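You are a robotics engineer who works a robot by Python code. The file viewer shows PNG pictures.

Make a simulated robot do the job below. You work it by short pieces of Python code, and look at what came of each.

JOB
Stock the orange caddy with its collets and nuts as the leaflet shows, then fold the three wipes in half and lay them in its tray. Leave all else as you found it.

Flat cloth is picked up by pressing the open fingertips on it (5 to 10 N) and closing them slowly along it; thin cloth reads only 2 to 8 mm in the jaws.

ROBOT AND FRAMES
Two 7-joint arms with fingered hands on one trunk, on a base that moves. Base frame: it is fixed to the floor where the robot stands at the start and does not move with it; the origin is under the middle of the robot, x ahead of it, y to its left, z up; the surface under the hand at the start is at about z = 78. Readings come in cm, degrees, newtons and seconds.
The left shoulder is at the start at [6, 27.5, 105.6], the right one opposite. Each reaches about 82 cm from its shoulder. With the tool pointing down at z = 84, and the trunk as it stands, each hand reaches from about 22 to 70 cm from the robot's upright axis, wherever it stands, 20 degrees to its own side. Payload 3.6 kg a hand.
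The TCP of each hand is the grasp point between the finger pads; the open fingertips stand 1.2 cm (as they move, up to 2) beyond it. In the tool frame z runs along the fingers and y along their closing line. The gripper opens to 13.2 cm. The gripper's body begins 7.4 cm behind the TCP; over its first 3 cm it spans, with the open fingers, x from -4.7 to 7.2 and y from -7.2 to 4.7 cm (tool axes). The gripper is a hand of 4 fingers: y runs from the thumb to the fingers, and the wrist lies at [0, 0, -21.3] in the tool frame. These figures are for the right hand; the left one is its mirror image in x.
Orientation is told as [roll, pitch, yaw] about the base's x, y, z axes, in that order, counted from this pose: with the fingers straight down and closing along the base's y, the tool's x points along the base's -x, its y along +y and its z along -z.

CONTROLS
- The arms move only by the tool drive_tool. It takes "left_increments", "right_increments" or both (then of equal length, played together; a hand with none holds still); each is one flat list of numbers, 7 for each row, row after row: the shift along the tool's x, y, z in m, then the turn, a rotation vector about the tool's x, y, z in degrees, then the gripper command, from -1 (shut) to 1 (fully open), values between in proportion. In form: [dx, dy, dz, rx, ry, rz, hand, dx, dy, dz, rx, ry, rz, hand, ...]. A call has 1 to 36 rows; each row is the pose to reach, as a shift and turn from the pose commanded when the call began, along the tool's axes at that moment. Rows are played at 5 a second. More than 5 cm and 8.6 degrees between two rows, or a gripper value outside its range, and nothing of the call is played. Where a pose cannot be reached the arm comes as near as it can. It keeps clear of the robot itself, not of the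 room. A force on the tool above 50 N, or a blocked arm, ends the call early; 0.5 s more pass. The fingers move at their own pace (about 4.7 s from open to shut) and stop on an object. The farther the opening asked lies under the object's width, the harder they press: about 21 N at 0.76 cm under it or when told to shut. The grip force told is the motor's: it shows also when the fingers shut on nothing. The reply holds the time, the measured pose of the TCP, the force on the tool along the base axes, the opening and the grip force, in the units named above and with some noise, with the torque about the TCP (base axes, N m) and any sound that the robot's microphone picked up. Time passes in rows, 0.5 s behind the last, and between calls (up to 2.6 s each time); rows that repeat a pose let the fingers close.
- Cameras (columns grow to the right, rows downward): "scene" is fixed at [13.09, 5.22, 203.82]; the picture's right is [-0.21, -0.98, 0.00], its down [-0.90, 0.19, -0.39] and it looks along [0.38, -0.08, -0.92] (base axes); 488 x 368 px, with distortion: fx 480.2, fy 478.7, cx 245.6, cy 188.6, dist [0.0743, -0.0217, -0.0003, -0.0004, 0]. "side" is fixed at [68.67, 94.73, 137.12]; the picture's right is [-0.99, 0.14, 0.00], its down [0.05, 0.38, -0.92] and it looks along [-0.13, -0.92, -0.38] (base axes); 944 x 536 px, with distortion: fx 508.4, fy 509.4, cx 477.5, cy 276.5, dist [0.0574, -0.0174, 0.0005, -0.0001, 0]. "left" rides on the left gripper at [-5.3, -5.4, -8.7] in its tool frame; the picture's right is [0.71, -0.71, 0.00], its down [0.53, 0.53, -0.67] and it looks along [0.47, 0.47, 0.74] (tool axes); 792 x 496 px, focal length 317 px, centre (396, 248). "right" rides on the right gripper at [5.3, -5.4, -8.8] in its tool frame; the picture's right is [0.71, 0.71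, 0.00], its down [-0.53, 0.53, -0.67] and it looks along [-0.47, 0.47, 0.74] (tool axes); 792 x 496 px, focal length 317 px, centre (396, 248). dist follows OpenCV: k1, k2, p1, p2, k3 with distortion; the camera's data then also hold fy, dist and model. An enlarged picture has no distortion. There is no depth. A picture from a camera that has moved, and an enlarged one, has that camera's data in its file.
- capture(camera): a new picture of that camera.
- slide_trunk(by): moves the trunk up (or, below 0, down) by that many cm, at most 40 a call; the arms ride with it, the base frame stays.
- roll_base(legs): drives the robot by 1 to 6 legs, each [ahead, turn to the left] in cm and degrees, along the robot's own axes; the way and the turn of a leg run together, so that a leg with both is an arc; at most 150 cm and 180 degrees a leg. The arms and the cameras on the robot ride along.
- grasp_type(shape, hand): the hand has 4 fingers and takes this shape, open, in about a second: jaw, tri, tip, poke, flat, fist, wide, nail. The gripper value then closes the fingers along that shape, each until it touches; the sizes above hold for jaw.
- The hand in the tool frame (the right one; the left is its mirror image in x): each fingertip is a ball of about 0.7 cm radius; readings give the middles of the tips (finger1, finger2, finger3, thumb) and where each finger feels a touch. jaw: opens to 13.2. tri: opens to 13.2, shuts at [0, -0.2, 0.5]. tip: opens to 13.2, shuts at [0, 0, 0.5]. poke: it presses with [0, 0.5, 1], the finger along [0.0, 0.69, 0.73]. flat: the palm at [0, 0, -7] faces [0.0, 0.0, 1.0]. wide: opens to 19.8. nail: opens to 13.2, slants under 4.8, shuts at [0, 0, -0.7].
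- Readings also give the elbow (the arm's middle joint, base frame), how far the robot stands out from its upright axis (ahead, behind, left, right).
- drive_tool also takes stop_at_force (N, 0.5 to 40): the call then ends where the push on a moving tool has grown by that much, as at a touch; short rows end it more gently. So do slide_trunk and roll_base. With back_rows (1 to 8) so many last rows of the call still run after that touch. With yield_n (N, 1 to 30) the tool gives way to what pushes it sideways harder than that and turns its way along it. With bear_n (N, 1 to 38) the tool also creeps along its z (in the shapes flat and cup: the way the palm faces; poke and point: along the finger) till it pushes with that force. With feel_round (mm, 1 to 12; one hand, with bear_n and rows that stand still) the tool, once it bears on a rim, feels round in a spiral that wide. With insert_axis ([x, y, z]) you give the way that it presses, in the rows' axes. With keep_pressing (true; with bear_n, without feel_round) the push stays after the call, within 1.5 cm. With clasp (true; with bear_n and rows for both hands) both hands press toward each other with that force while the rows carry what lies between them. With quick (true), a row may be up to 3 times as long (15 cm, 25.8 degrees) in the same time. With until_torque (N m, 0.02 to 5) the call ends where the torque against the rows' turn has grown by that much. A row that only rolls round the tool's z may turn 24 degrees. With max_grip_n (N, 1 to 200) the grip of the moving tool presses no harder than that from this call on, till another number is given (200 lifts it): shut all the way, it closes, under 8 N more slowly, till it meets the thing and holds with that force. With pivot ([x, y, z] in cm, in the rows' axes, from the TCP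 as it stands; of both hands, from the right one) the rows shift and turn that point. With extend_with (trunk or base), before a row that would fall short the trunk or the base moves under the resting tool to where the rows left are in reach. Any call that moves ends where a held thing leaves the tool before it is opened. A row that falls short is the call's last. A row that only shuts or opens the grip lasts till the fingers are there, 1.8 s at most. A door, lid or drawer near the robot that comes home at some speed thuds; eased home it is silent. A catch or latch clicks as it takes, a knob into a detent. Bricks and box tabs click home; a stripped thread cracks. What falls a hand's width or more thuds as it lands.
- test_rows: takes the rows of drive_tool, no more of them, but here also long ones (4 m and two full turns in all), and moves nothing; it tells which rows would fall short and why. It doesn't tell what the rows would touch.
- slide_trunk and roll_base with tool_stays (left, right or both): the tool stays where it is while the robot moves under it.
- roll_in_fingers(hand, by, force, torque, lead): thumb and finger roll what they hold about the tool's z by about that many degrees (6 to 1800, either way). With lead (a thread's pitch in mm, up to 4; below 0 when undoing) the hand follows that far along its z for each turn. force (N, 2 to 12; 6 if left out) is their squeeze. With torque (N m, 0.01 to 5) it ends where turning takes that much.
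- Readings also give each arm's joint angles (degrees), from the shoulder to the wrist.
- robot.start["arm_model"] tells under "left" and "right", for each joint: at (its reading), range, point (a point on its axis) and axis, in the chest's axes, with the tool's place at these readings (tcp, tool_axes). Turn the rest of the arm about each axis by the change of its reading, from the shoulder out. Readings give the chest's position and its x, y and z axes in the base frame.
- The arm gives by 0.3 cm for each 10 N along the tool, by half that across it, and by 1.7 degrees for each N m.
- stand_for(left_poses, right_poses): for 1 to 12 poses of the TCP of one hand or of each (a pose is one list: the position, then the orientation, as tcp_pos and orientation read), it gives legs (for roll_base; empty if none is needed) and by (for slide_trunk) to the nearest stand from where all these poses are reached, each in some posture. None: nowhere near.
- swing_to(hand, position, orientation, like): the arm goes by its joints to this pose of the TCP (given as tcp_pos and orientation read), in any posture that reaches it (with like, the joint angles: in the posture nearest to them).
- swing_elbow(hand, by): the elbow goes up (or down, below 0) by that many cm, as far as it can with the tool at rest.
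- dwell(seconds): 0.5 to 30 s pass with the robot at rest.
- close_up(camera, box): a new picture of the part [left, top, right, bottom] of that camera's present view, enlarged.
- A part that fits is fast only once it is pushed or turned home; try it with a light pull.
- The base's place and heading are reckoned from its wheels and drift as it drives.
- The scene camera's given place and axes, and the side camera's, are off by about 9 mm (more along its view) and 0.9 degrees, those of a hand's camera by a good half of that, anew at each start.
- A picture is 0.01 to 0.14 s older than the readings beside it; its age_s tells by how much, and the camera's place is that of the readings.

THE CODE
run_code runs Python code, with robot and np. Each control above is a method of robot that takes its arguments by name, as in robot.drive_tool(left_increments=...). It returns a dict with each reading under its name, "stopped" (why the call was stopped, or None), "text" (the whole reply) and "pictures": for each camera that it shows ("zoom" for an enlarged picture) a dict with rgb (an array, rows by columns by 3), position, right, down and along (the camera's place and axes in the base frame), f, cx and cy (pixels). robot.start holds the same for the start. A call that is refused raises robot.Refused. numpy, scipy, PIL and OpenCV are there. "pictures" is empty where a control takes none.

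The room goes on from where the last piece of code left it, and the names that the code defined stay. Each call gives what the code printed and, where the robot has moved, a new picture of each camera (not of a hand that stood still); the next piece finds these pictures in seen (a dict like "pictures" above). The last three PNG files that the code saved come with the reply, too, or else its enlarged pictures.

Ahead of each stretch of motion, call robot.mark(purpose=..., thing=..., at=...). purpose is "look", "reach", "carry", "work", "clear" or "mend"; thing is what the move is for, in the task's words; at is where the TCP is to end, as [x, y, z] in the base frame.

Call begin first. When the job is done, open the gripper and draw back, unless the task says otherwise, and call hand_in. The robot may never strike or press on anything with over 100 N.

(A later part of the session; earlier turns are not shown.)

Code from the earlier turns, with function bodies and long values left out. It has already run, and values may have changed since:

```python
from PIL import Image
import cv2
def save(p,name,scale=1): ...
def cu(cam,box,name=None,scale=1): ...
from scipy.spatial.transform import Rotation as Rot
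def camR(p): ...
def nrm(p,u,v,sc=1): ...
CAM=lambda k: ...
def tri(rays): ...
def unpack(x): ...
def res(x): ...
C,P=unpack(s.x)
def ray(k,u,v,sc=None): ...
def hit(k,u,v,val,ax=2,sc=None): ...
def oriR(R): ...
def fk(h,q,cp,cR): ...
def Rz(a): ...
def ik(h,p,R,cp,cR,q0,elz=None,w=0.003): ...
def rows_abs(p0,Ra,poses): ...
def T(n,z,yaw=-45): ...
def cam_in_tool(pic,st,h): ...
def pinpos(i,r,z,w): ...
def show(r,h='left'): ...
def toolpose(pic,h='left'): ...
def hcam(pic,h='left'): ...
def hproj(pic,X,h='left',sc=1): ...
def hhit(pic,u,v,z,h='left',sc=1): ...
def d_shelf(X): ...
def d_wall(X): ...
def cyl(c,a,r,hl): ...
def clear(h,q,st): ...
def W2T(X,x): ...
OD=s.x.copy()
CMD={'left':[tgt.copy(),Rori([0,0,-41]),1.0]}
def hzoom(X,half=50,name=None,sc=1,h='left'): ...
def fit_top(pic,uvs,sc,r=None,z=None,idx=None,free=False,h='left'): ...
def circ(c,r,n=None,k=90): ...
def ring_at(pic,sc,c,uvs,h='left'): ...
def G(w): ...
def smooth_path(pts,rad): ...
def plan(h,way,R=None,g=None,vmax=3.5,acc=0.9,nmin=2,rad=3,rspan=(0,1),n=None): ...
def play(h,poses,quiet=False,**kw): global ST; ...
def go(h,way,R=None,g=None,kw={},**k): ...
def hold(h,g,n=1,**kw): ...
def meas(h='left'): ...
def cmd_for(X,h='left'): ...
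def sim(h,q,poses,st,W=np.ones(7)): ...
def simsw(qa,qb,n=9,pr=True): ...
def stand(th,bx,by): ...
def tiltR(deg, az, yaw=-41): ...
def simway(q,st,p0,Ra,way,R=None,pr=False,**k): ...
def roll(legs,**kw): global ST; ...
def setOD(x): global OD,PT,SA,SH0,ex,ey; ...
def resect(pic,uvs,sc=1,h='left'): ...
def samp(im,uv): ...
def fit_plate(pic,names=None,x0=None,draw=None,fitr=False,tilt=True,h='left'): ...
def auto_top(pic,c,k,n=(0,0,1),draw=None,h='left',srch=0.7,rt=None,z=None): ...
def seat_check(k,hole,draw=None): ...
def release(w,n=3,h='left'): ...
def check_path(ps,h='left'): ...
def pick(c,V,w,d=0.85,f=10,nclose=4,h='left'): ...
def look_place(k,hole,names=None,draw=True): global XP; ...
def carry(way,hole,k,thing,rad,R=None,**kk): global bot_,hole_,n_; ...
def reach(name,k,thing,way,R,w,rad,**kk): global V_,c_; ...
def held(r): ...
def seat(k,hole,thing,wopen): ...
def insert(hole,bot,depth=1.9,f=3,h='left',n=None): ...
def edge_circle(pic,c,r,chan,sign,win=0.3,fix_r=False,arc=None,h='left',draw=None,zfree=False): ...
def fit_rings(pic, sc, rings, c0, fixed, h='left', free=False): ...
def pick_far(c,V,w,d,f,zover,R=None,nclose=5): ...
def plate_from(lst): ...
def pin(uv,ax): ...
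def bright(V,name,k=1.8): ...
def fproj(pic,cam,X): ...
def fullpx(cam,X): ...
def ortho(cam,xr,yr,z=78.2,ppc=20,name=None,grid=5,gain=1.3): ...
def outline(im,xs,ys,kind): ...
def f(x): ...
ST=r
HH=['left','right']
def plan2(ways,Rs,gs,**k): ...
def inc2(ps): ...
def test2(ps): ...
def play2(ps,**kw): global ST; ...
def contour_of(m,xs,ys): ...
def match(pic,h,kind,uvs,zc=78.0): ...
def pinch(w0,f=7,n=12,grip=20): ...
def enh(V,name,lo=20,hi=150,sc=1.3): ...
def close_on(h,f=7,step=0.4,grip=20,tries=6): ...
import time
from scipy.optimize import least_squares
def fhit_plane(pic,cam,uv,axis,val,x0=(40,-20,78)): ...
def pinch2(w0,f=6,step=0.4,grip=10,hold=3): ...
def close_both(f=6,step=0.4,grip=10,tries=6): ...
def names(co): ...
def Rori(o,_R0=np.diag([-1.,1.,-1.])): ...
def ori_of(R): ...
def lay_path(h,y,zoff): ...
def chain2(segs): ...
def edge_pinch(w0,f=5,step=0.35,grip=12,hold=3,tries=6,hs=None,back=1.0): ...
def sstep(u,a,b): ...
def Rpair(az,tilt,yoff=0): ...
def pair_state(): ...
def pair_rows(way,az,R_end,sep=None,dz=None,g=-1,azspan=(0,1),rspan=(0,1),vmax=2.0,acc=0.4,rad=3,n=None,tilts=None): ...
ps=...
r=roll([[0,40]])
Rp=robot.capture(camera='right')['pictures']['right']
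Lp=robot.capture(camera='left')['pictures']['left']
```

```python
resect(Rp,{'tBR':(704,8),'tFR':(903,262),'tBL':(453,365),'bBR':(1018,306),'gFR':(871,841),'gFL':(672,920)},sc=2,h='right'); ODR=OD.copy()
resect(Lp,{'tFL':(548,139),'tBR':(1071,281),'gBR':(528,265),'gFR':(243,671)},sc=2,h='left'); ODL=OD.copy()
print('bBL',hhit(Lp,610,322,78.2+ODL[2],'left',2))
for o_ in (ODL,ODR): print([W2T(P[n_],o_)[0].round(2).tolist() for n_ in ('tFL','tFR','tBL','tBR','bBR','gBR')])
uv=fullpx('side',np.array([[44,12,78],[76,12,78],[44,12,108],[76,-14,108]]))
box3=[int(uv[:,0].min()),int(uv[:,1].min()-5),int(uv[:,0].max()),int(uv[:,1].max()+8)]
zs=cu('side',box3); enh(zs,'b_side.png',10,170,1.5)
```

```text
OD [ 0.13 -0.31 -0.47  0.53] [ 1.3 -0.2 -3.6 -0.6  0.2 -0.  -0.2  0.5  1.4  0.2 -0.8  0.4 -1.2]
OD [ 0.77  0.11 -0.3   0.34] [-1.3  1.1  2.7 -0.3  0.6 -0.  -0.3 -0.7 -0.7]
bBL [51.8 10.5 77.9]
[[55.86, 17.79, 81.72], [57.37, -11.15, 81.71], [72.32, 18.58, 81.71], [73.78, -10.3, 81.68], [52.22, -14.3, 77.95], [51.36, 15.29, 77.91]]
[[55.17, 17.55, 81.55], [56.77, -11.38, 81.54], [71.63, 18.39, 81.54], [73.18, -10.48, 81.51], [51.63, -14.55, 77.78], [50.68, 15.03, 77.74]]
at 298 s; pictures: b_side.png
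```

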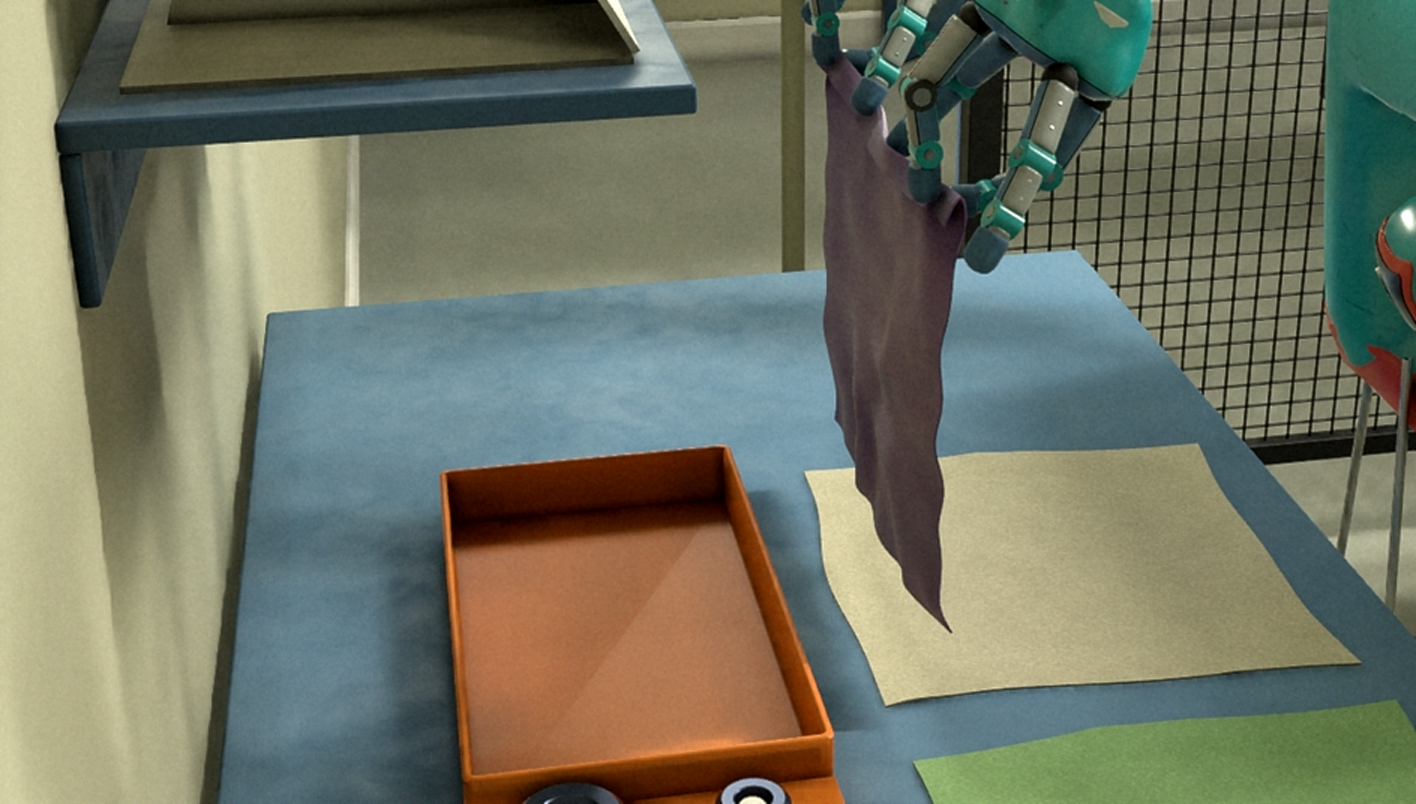

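```python
ODH={'left':ODL.copy(),'right':ODR.copy()}
def T2W(X,x): return (np.atleast_2d(X)-x[:3])@Rz(x[3])
def tri_sh(zs_,uvs,scs,pic,h,uvh,sch,x0):
    f_=lambda X_: np.r_[(fproj(zs_,'side',X_[None])[0]-np.array(uvs)/scs)/3,(hproj(pic,W2T(X_,ODH[h]),h,sch)[0]-np.array(uvh))/sch]
    s_=least_squares(f_,np.array(x0,float)); return s_.x.round(2),f_(s_.x).round(1)
print(tri_sh(zs,(951,632),1.5,Lp,'left',(572,352),2,(49,11,83)))
print(tri_sh(zs,(836,420),1.5,Rp,'right',(998,354),2,(50,-13,83)))
print(tri_sh(zs,(836,420),1.5,Rp,'right',(968,345),2,(50,-13,83)))
for h in HH: print(h,T2W(meas(h),ODH[h]).round(2),CMD[h][0].round(2))
```

```text
(array([48.35, 11.12, 82.89]), array([-1. , -0.1, -0.3,  0.3]))
(array([ 49.8 , -13.08,  82.48]), array([-0.4, -0. ,  0.1,  0.1]))
(array([ 50.86, -12.24,  83.02]), array([-3.7, -0.1,  0.6,  1.2]))
left [[ 48.56   8.52 105.53]] [ 49.39   8.93 105.43]
right [[ 49.74 -12.21 105.9 ]] [ 49.99 -11.82 105.73]
at 298 s; pictures: none, as the robot has not moved
```

```python
def strip_sim(path,ell=1.0,mu=0.9,floor=78.6,n=14,th=0.35,dt=0.001,T_rel=1.0):
    # path: list of (t,u,z,tilt); node n-1 is the crest, n the flap
    c_=25/n; g_=981.; B_=ell**3*g_; m_=c_
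    path=np.array(path,float)
    def hand(t):
        u_,z_,tl=[np.interp(t,path[:,0],path[:,j]) for j in (1,2,3)]; d_=np.array([np.sin(np.radians(tl)),-np.cos(np.radians(tl))])
        return np.array([u_,z_])-0.6*d_,d_
    p0_,d0=hand(0); Xs=np.zeros((n+1,2)); Xs[n-1]=p0_; Xs[n-2]=p0_+c_*d0
    for i in range(n-3,-1,-1): Xs[i]=Xs[i+1]+[0,-c_]
    Xs[n]=p0_+c_*(d0*np.cos(0.3)+np.array([-d0[1],d0[0]])*np.sin(0.3)); V=np.zeros_like(Xs); out=[]; t=0; Tend=path[-1,0]
    while t<Tend+T_rel:
        t+=dt; F=np.zeros_like(Xs); F[:,1]-=g_*m_
        E=np.diff(Xs,axis=0); ang=np.arctan2(E[:,1],E[:,0]); da=(np.diff(ang)+np.pi)%(2*np.pi)-np.pi; Nn=np.c_[-E[:,1],E[:,0]]/c_**2
        M=B_/c_*da
        F[:-2]-=M[:,None]*Nn[:-1]; F[1:-1]+=M[:,None]*(Nn[:-1]+Nn[1:]); F[2:]-=M[:,None]*Nn[1:]
        V=(V+F/m_*dt)*(1-4*dt); Y=Xs+V*dt; w=np.ones(n+1)
        if t<Tend:
            p_,d_=hand(t); Y[n-1]=p_; Y[n-2]=p_+c_*d_; Y[n]=p_+c_*(d_*np.cos(0.3)+np.array([-d_[1],d_[0]])*np.sin(0.3)); w[n-2:]=0
        fl=np.full(n+1,floor); fl[n//2+2:]+=th; pen=np.zeros(n+1); Y0=Y.copy()
        for it in range(6):
            for par in (0,1):
                i=np.arange(par,n,2); D_=Y[i+1]-Y[i]; l_=np.linalg.norm(D_,axis=1); ws=w[i]+w[i+1]+1e-9; cc=((l_-c_)/l_/ws)[:,None]*D_
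                Y[i]+=w[i,None]*cc; Y[i+1]-=w[i+1,None]*cc
            dp=np.maximum(fl-Y[:,1],0)*w; pen+=dp; Y[:,1]+=dp
        du=Y[:,0]-Xs[:,0]; Y[:,0]-=np.sign(du)*np.minimum(abs(du),mu*pen)
        V=(Y-Xs)/dt; Xs=Y
        if int(round(t/dt))%500==0 or abs(t-Tend)<dt/2: out.append((t,Xs.copy()))
    out.append((t,Xs.copy())); return out
def draw(outs,name):
    im_=np.full((300*len(outs),900,3),255,np.uint8)
    for k,out in enumerate(outs):
        tf_=lambda p_:(int(450+p_[0]*22),int(300*k+285-(p_[1]-78)*22))
        cv2.polylines(im_,[np.array([tf_(p_) for p_ in [(-8.05,82),(-8.05,78.5),(8.05,78.5),(8.05,82)]])],False,(200,100,0),2)
        for j,(t,Xs) in enumerate(out): cv2.polylines(im_,[np.array([tf_(p_) for p_ in Xs])],False,(255,0,0) if j==len(out)-1 else (120,120,200),2 if j==len(out)-1 else 1,cv2.LINE_AA)
    Image.fromarray(im_).save(name)
pathA=[(0,-6.6,102.5,55),(0.5,-6.6,102.0,55),(1,-5.6,100.8,55),(3.5,6.6,88.8,50),(4,5.6,88.0,48),(5,1.0,85.6,40),(6,-2.6,83.7,35),(6.5,-2.6,83.7,35)]
t0=time.time(); outs=[strip_sim(pathA,ell=e_) for e_ in (0.7,1.1,1.5)]; draw(outs,'sim.png'); print(time.time()-t0)
for o_ in outs: Xs=o_[-1][1]; print('B',Xs[0].round(1),'A',Xs[-1].round(1),'fold',Xs[:,0].max().round(1),Xs[:,0].argmax(),'h',Xs[:,1].max().round(1))
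```

```text
7.10319185256958
B [-4.4 78.6] A [-2.6 78.9] fold 6.3 6 h 80.5
B [-4.5 78.6] A [-0.5 78.9] fold 6.2 6 h 79.3
B [-4.6 78.6] A [-1.  78.9] fold 6.2 6 h 79.8
at 298 s; pictures: sim.png
```

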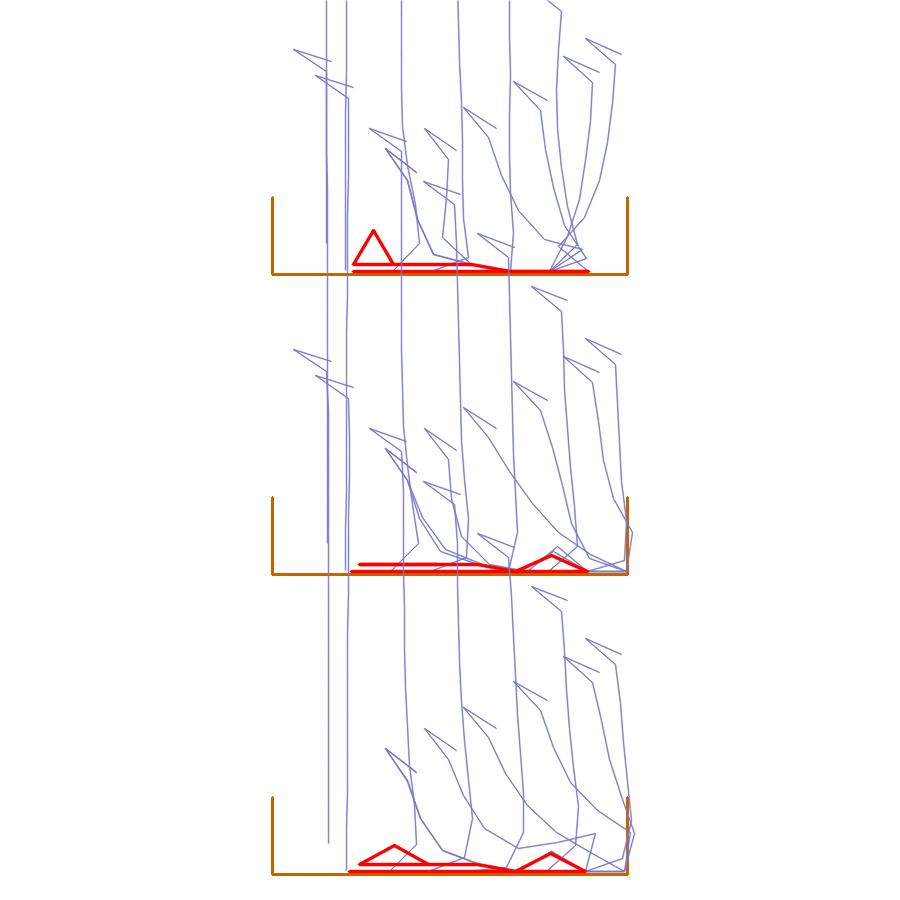

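```python
TC=np.array([64.085,3.235]); TA=np.radians(2.6)
def tray_true(u,v,z=0): return np.array([TC[0]+u*np.cos(TA)-v*np.sin(TA),TC[1]+u*np.sin(TA)+v*np.cos(TA),z])
def to_tray(X):
    d_=np.atleast_2d(X)[:,:2]-TC; return np.c_[d_@[np.cos(TA),np.sin(TA)],d_@[-np.sin(TA),np.cos(TA)],np.atleast_2d(X)[:,2]]
def tray_mid(u,v,z,sep=20.8):
    a_=W2T(tray_true(u,v+sep/2),ODH['left'])[0]; b_=W2T(tray_true(u,v-sep/2),ODH['right'])[0]; m_=(a_+b_)/2; m_[2]=z; d_=a_-b_
    return m_,np.degrees(np.arctan2(-d_[0],d_[1]))
def Rtray(tilt,psi=0,roll_=0,az=3.0):
    # tilt forward about the tray's long axis; psi turns the left spare finger toward the back; roll_ lifts the left side
    return Rz(az)@Rot.from_euler('x',roll_,degrees=True).as_matrix()@tiltR(tilt,0,90-psi)
VM=-0.85
wy=[tray_mid(u_,VM,z_)[0] for u_,z_ in [(-6.0,106.4),(-6.0,102.3),(-5.0,100.9),(6.6,89.5)]]; azT=tray_mid(0,VM,0)[1]; print(azT,wy)
def chain_pair(segs):
    keep_={h:list(CMD[h]) for h in HH}; out={h:[] for h in HH}
    for a,k in segs:
        a_=pair_rows(*a,**k)
        for h in HH: out[h]+=a_[h]; CMD[h]=list(a_[h][-1])
    for h in HH: CMD[h]=keep_[h]
    return out
RA={h:Rtray(45) for h in HH}
ps=chain_pair([((wy[:2],azT,RA),dict(dz=-0.15,vmax=1.2,acc=0.25,rad=2.0,rspan=(0,0.7))),((wy[2:],azT,RA),dict(vmax=1.2,acc=0.3,rad=0.5))])
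print(len(ps['left']),[ori_of(ps[h][-1][1]) for h in HH]); ok=test2(ps)
def cam_clear(ps):
    o=[]
    for h in HH:
        s_=-1 if h=='left' else 1
        pts_=np.array([p_+R_@np.array(t_) for p_,R_,_ in ps[h] for t_ in [(5.3*s_,-5.4,-8.7),(0,-4.7,-10),(0,-4.4,-4)]]); o.append(round(float(d_shelf(pts_).min()-2),1))
    return o
print(cam_clear(ps))
```

```text
1.2524484114984733 [array([ 58.58,   2.46, 106.4 ]), array([ 58.58,   2.46, 102.3 ]), array([ 59.58,   2.51, 100.9 ]), array([71.16,  3.13, 89.5 ])]
35 [array([-45.,   0.,  93.]), array([-45.,   0.,  93.])]
  predicted: shelf 7.1 wall 23.6 q2max 53.0 q4min 84.0 end [ 120.   37. -125.   84. -108.   39.   91.] [ 37.  29. 119.] rows 35
  predicted: shelf 7.2 wall 24.2 q2max 55.0 q4min 75.0 end [ 112.   30. -107.   75. -111.   51.   84.] [ 40. -30. 114.] rows 35
['every row is in reach']
[2.9, 3.3]
at 301 s; pictures: scene, side
```

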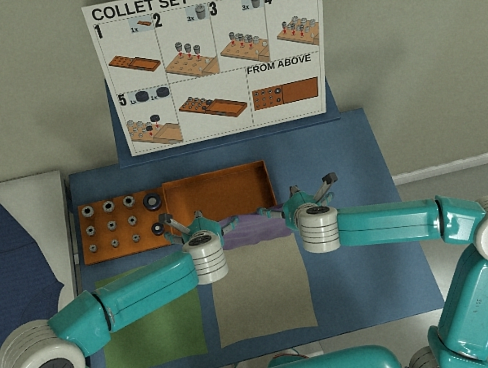

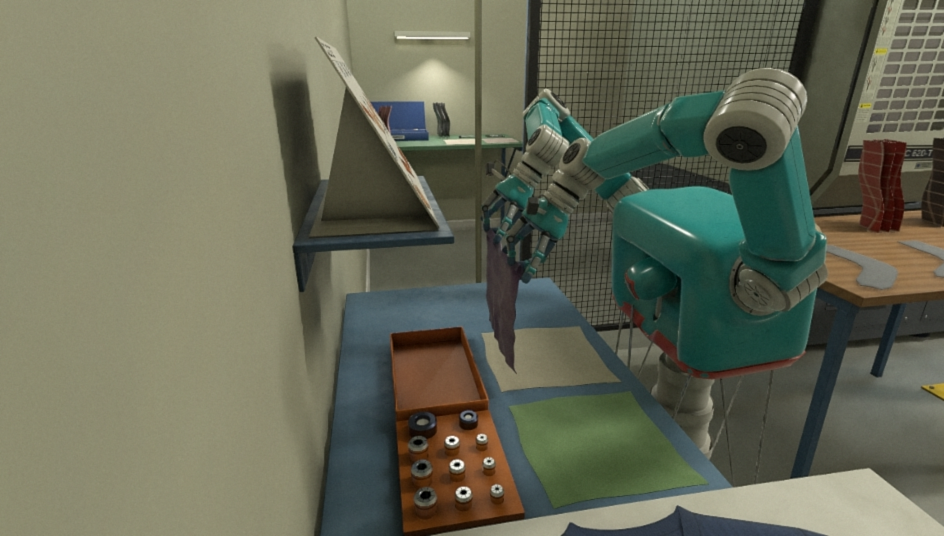

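```python
ps=pair_rows(wy[:2],azT,RA,dz=-0.15,vmax=1.2,acc=0.25,rad=2.0,rspan=(0,0.7))
robot.mark(purpose='carry',thing='purple wipe',at=[float(v) for v in ps['left'][-1][0]])
r=play2(ps,stop_at_force=None) if False else play2(ps)
zs=cu('side',box3); enh(zs,'b_side.png',10,170,1.5)
```

```text
left {'tcp_pos': [58.19, 12.85, 102.0], 'orientation': [-44.7, -0.2, 93.1], 'wrist_force': [-0.3, 0.0, 0.1], 'grip_width': 0.94, 'grasp_force': 12.0, 'joint angles': [142.4, 51.7, -121.5, 111.9, -98.9, 51.6, 92.9], 'elbow': [27.8, 33.6, 129.1], 'touch': None}
right {'tcp_pos': [58.77, -8.12, 102.05], 'orientation': [-44.6, -0.4, 93.1], 'wrist_force': [0.2, 0.1, 1.0], 'grip_width': 1.15, 'grasp_force': 11.6, 'joint angles': [129.1, 44.6, -100.5, 104.6, -102.5, 65.4, 91.6], 'elbow': [34.79, -35.6, 124.72], 'touch': None}
t 304.2 stopped None []
at 304 s; pictures: scene, right, left, side, b_side.png
```

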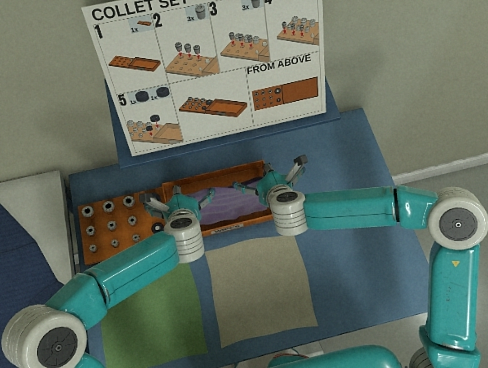

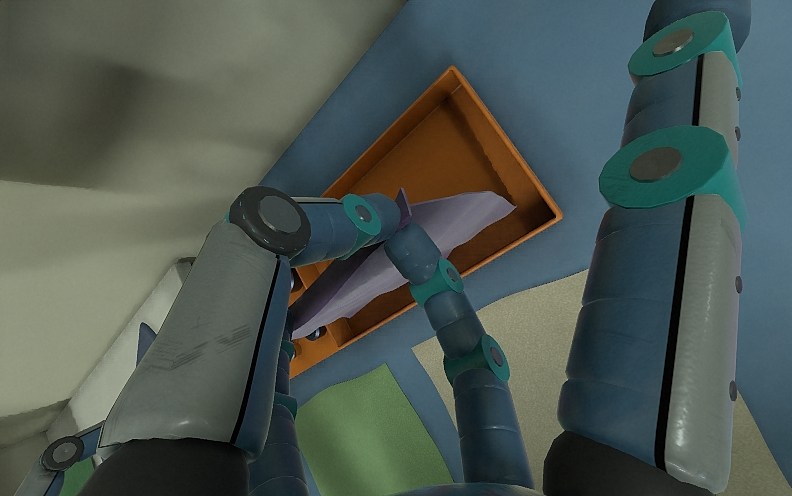

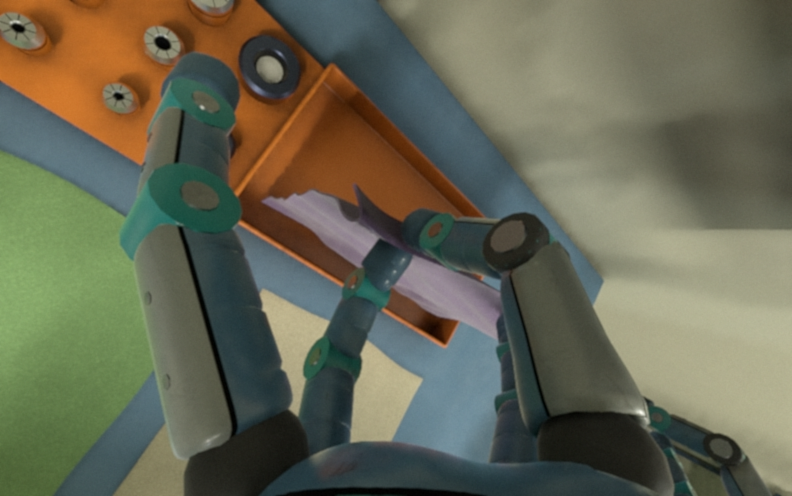

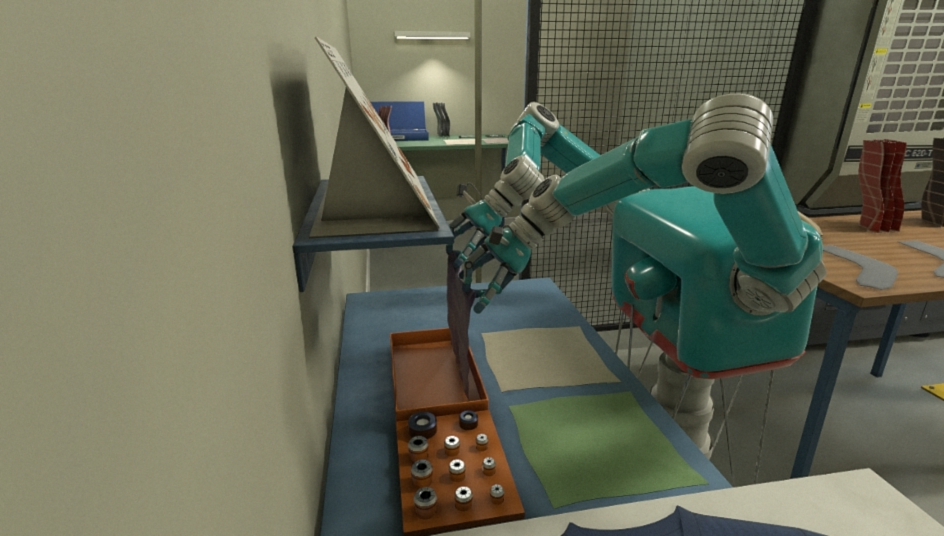

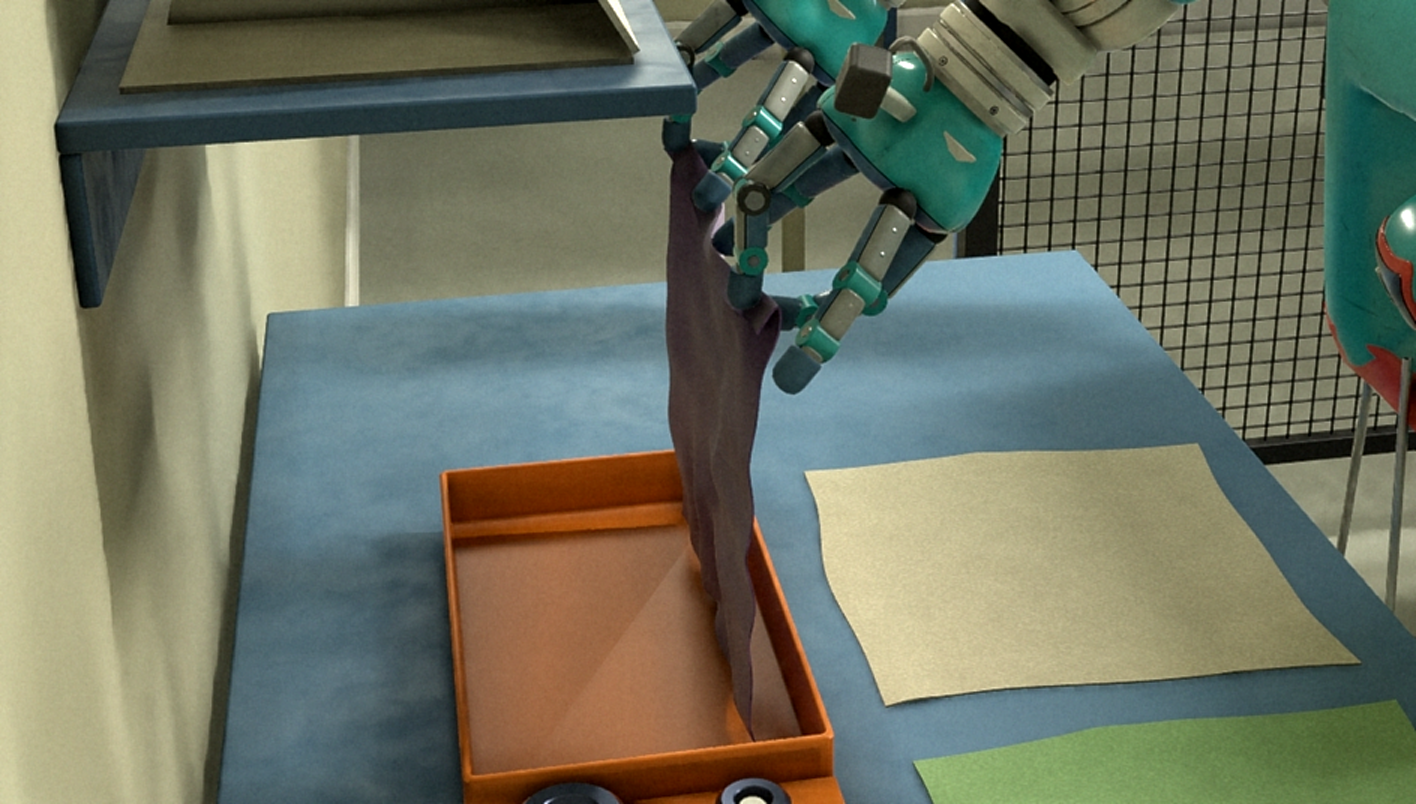

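```python
Rp=seen['right']; Lp=seen['left']
def tray_hit(pic,u,v,z,h,sc=1): return to_tray(T2W(hhit(pic,u,v,z+ODH[h][2],h,sc),ODH[h]))[0].round(2)
print('B corners',tray_hit(Lp,262,200,79.5,'left'),tray_hit(Rp,516,207,79.3,'right'))
print('tray check',tray_hit(Lp,331,68,82,'left'),tray_hit(Lp,445,343,82,'left'),tray_hit(Rp,452,69,82,'right'),tray_hit(Rp,559,217,82,'right'))
wy2=[tray_mid(u_,VM,z_)[0] for u_,z_ in [(-5.2,100.9),(6.2,89.6)]]
ps=pair_rows(wy2,azT,RA,vmax=1.1,acc=0.3,rad=0.5)
robot.mark(purpose='work',thing='purple wipe',at=[float(v) for v in ps['left'][-1][0]])
r=play2(ps)
zs=cu('side',box3); enh(zs,'b_side.png',10,170,1.5)
```

```text
B corners [-5.41 12.46 79.5 ] [ -5.26 -11.84  79.3 ]
tray check [ 8.09 14.5  82.  ] [ -7.85 -14.19  82.  ] [  8.32 -14.45  82.  ] [ -8.15 -14.49  82.  ]
left {'tcp_pos': [70.29, 13.52, 89.21], 'orientation': [-44.8, -0.4, 93.0], 'wrist_force': [-0.5, -0.1, 0.2], 'grip_width': 0.94, 'grasp_force': 11.7, 'joint angles': [120.2, 37.6, -124.2, 85.7, -109.2, 39.8, 91.6], 'elbow': [36.7, 29.39, 119.21], 'touch': None}
right {'tcp_pos': [70.85, -7.41, 89.29], 'orientation': [-44.9, -0.4, 93.1], 'wrist_force': [-0.1, 0.3, 1.2], 'grip_width': 1.15, 'grasp_force': 11.9, 'joint angles': [111.3, 30.7, -105.8, 77.5, -112.8, 51.7, 85.1], 'elbow': [40.48, -30.88, 114.39], 'touch': None}
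t 308.5 stopped None []
at 309 s; pictures: scene, right, left, side, b_side.png
```

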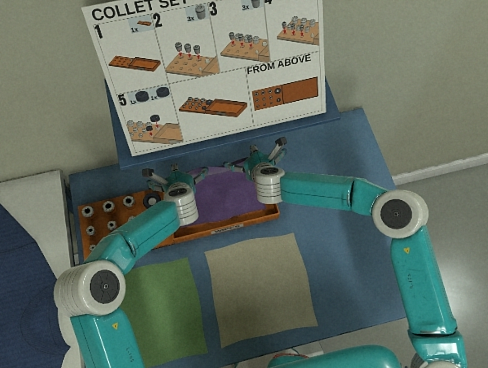

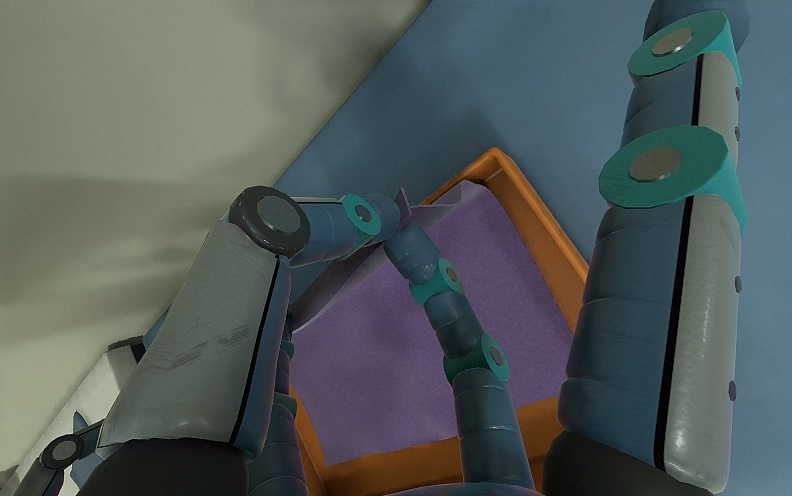

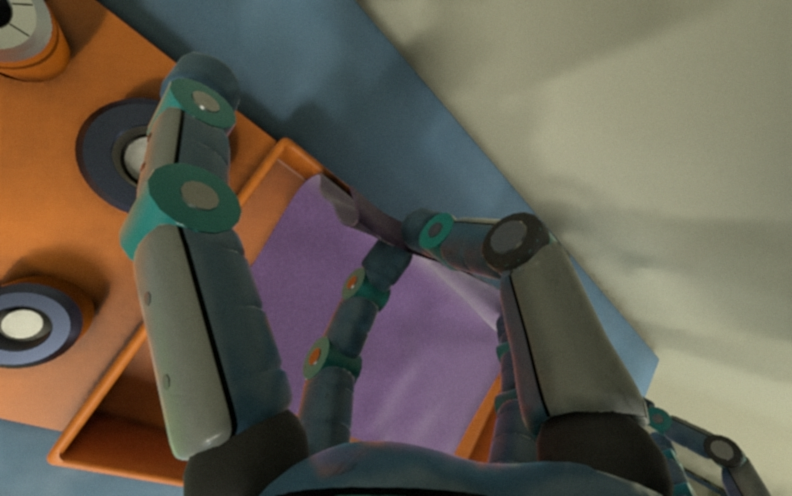

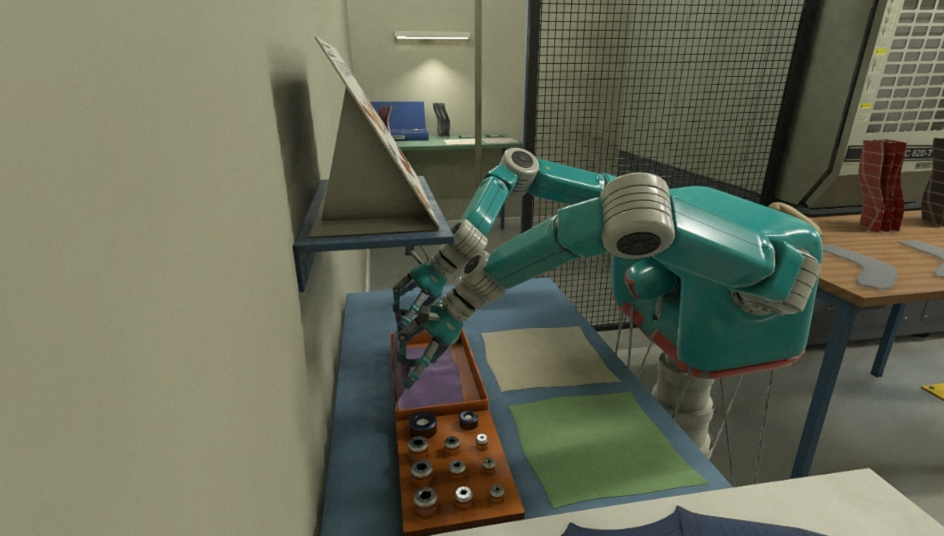

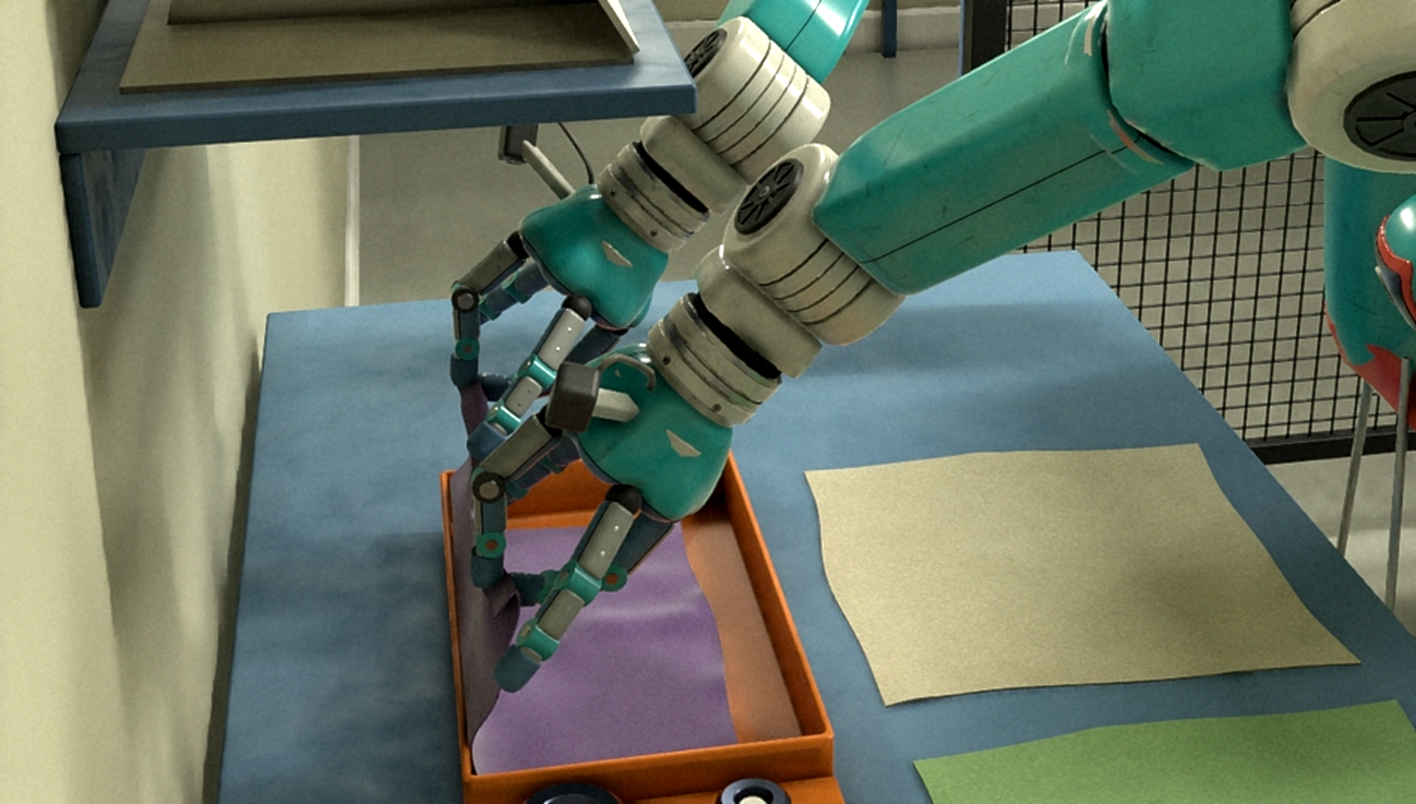

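```python
for uv_ in [(735,738),(727,670),(718,615),(695,580),(683,527),(473,745),(478,772),(510,528)]:
    print(uv_,to_tray(fhit_plane(zs,'side',np.array(uv_)/1.5,2,78.75,x0=(62,0,78)))[0].round(2))
Rp=seen['right']; Lp=seen['left']
print('R',[tray_hit(Rp,*uv_,78.75,'right').tolist() for uv_ in [(326,467),(450,438),(545,400),(570,330),(485,185)]])
print('L',[tray_hit(Lp,*uv_,78.75,'left').tolist() for uv_ in [(315,177),(255,265),(455,455),(495,380)]])
```

```text
(735, 738) [-4.64  9.47 78.75]
(727, 670) [-5.22  3.66 78.75]
(718, 615) [-5.6  -1.56 78.75]
(695, 580) [-4.93 -5.32 78.75]
(683, 527) [ -5.12 -11.21  78.75]
(473, 745) [ 7.86  7.58 78.75]
(478, 772) [ 7.74  9.76 78.75]
(510, 528) [  4.7  -13.04  78.75]
R [[-4.75, 13.32, 78.75], [-5.45, -0.86, 78.75], [-4.94, -8.49, 78.75], [-1.78, -12.01, 78.75], [7.95, -12.64, 78.75]]
L [[8.65, 11.78, 78.75], [2.07, 11.73, 78.75], [-4.12, -12.26, 78.75], [3.51, -12.76, 78.75]]
at 309 s; pictures: none, as the robot has not moved
```

```python
zr=cu('right',[270,160,500,350]); enh(zr,'b_right.png',5,110,1.3)
zl=cu('left',[300,160,520,350]); enh(zl,'b_left.png',5,130,1.3)
zt=cu('scene',[165,140,290,235]); enh(zt,'b_top.png',10,140,2.2)
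```

```text
at 312 s; pictures: b_right.png, b_left.png, b_top.png
```

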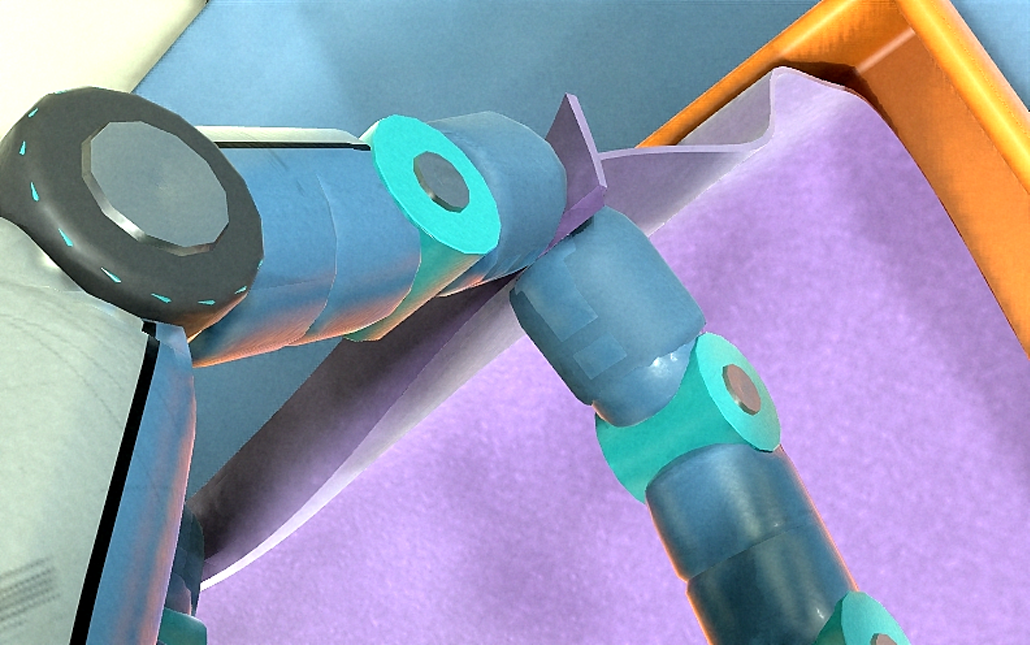

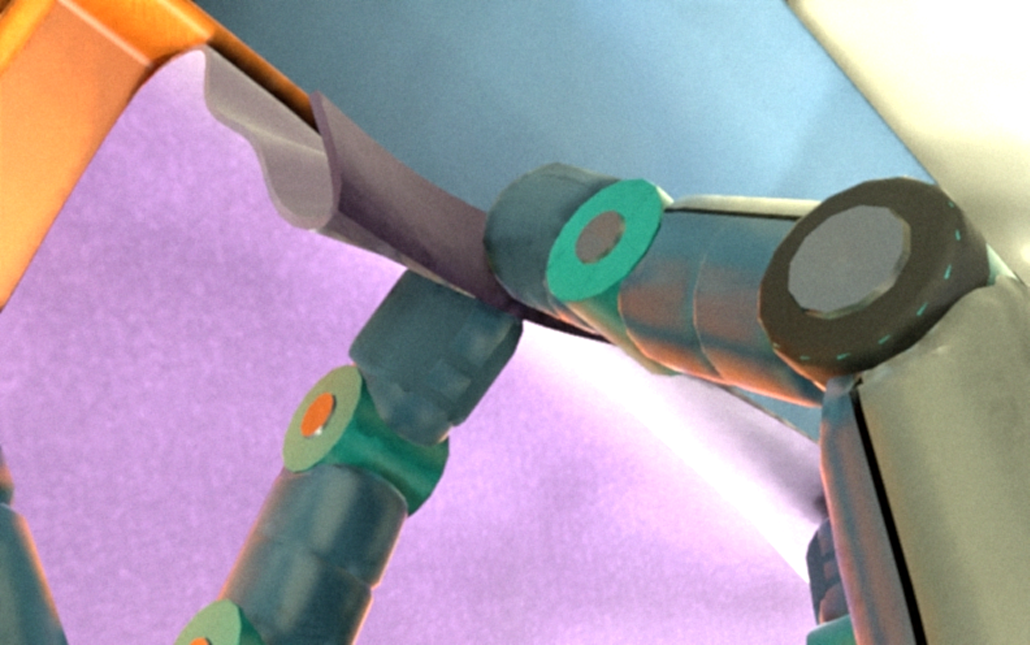

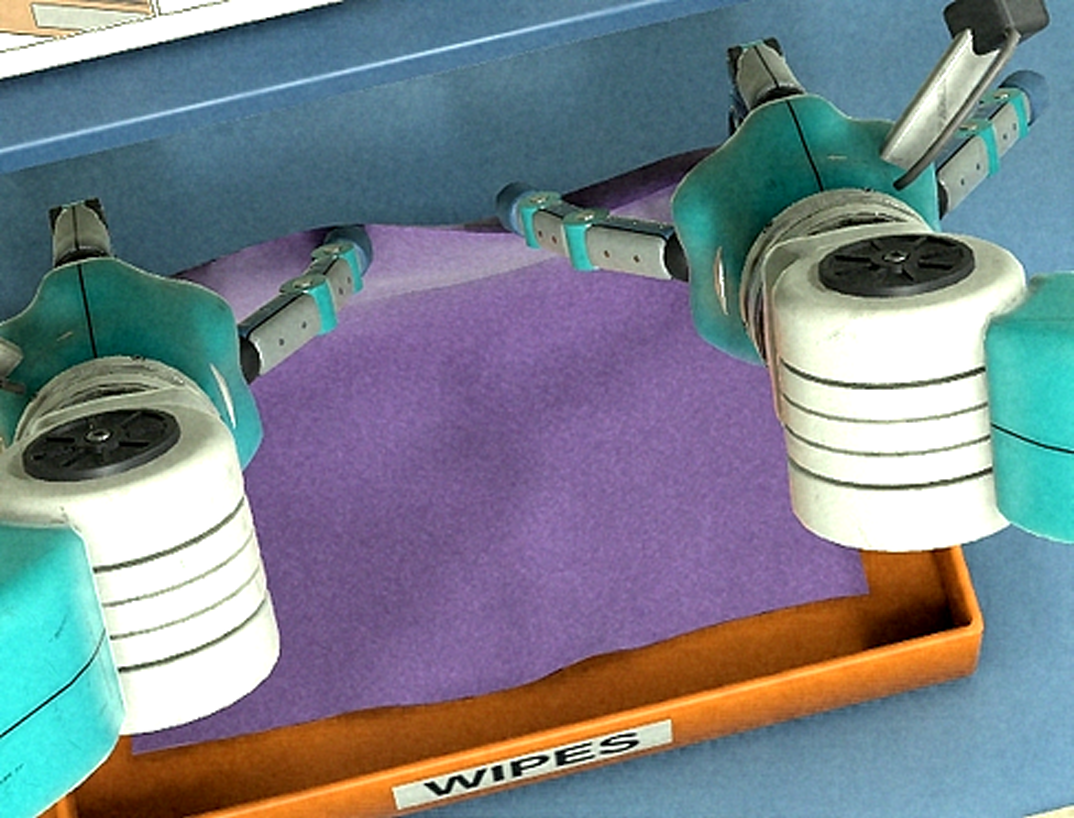

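```python
RB={'left':Rtray(15,11),'right':Rtray(15,8)}
wy3=[tray_mid(u_,VM,z_)[0] for u_,z_ in [(4.6,88.2),(1.6,85.0),(-0.8,82.35),(-2.0,81.8)]]
ps=pair_rows(wy3,azT,RB,vmax=0.9,acc=0.25,rad=0.8,rspan=(0.1,0.9))
ok=test2(ps)
def tips_true(h,p_,R_,tips=None):
    tips=ST[h+'_fingertips'] if tips is None else tips
    X_=np.array([p_+R_@np.array(t_) for t_ in tips]); W_=T2W(X_,ODH[h]); W_[:,2]=X_[:,2]-(0.35 if h=='left' else 0.5); return W_
for h in HH: print(h,tips_true(h,*ps[h][-1][:2]).round(2).tolist())
def nut_clear(ps):
    o=[]
    for p_,R_,_ in ps['left']:
        W_=tips_true('left',p_,R_)[0]
        o.append([round(float(np.hypot(max(0,np.hypot(*(W_[:2]-c))-rr),max(0,W_[2]-zt_))-0.75),1) for c,rr,zt_ in [(P['PS'][:2],1.7,81.8),(P['PB'][:2],2.5,82.15)]])
    return np.min(o,0)
print(nut_clear(ps))
```

```text
predicted: shelf 6.1 wall 21.9 q2max 39.0 q4min 78.0 end [ 112.   38. -116.   81.  -74.   52.   49.] [ 38.  31. 115.] rows 17
  predicted: shelf 6.2 wall 22.6 q2max 31.0 q4min 69.0 end [104.  29. -99.  72. -84.  64.  71.] [ 41. -31. 111.] rows 17
['every row is in reach']
left [[62.77, 19.94, 81.34], [61.13, 12.65, 81.06], [60.63, 5.18, 80.59], [62.43, 12.34, 81.23]]
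right [[61.79, -16.46, 81.13], [62.14, -7.91, 81.19], [63.35, -0.47, 81.26], [63.25, -8.0, 81.38]]
[1.3 0.1]
at 315 s; pictures: scene, side
```

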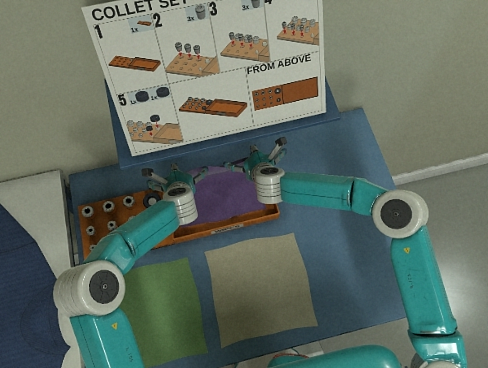

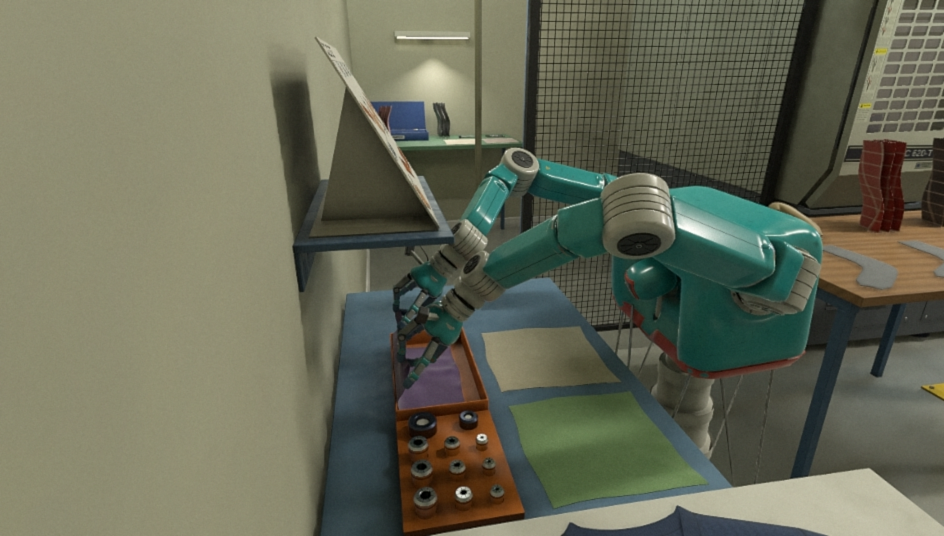

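```python
RB={'left':Rtray(15,9),'right':Rtray(15,8)}
wy3=[tray_mid(u_,VM,z_)[0] for u_,z_ in [(4.6,88.2),(1.6,85.2),(-1.1,83.0),(-2.0,81.8)]]
ps=pair_rows(wy3,azT,RB,vmax=0.9,acc=0.25,rad=0.6,rspan=(0.1,0.9))
nc=nut_clear(ps); print(nc)
if nc.min()>0.55:
    robot.mark(purpose='work',thing='purple wipe',at=[float(v) for v in ps['left'][-1][0]])
    r=play2(ps,stop_at_force=6)
    uv=fullpx('side',np.array([[52,20,78],[75,20,78],[52,-12,88],[75,-12,88]]))
    box4=[int(uv[:,0].min()),int(uv[:,1].min()-5),int(uv[:,0].max()),int(uv[:,1].max()+3)]
    zs=cu('side',box4); enh(zs,'b_side.png',10,170,1.5)
```

```text
[1.1 0.6]
left {'tcp_pos': [62.09, 13.11, 81.5], 'orientation': [-14.6, -2.3, 84.2], 'wrist_force': [0.0, 0.2, 0.2], 'grip_width': 0.92, 'grasp_force': 11.7, 'joint angles': [112.1, 38.4, -116.0, 81.7, -74.3, 51.8, 51.8], 'elbow': [37.89, 30.7, 115.38], 'touch': None}
right {'tcp_pos': [62.7, -7.84, 81.58], 'orientation': [-14.9, -2.2, 85.3], 'wrist_force': [0.3, -0.2, 0.6], 'grip_width': 1.15, 'grasp_force': 12.0, 'joint angles': [104.7, 29.2, -99.6, 72.8, -84.1, 63.3, 71.5], 'elbow': [41.29, -30.89, 110.9], 'touch': None}
t 320.1 stopped None []
at 320 s; pictures: scene, right, left, side, b_side.png
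```

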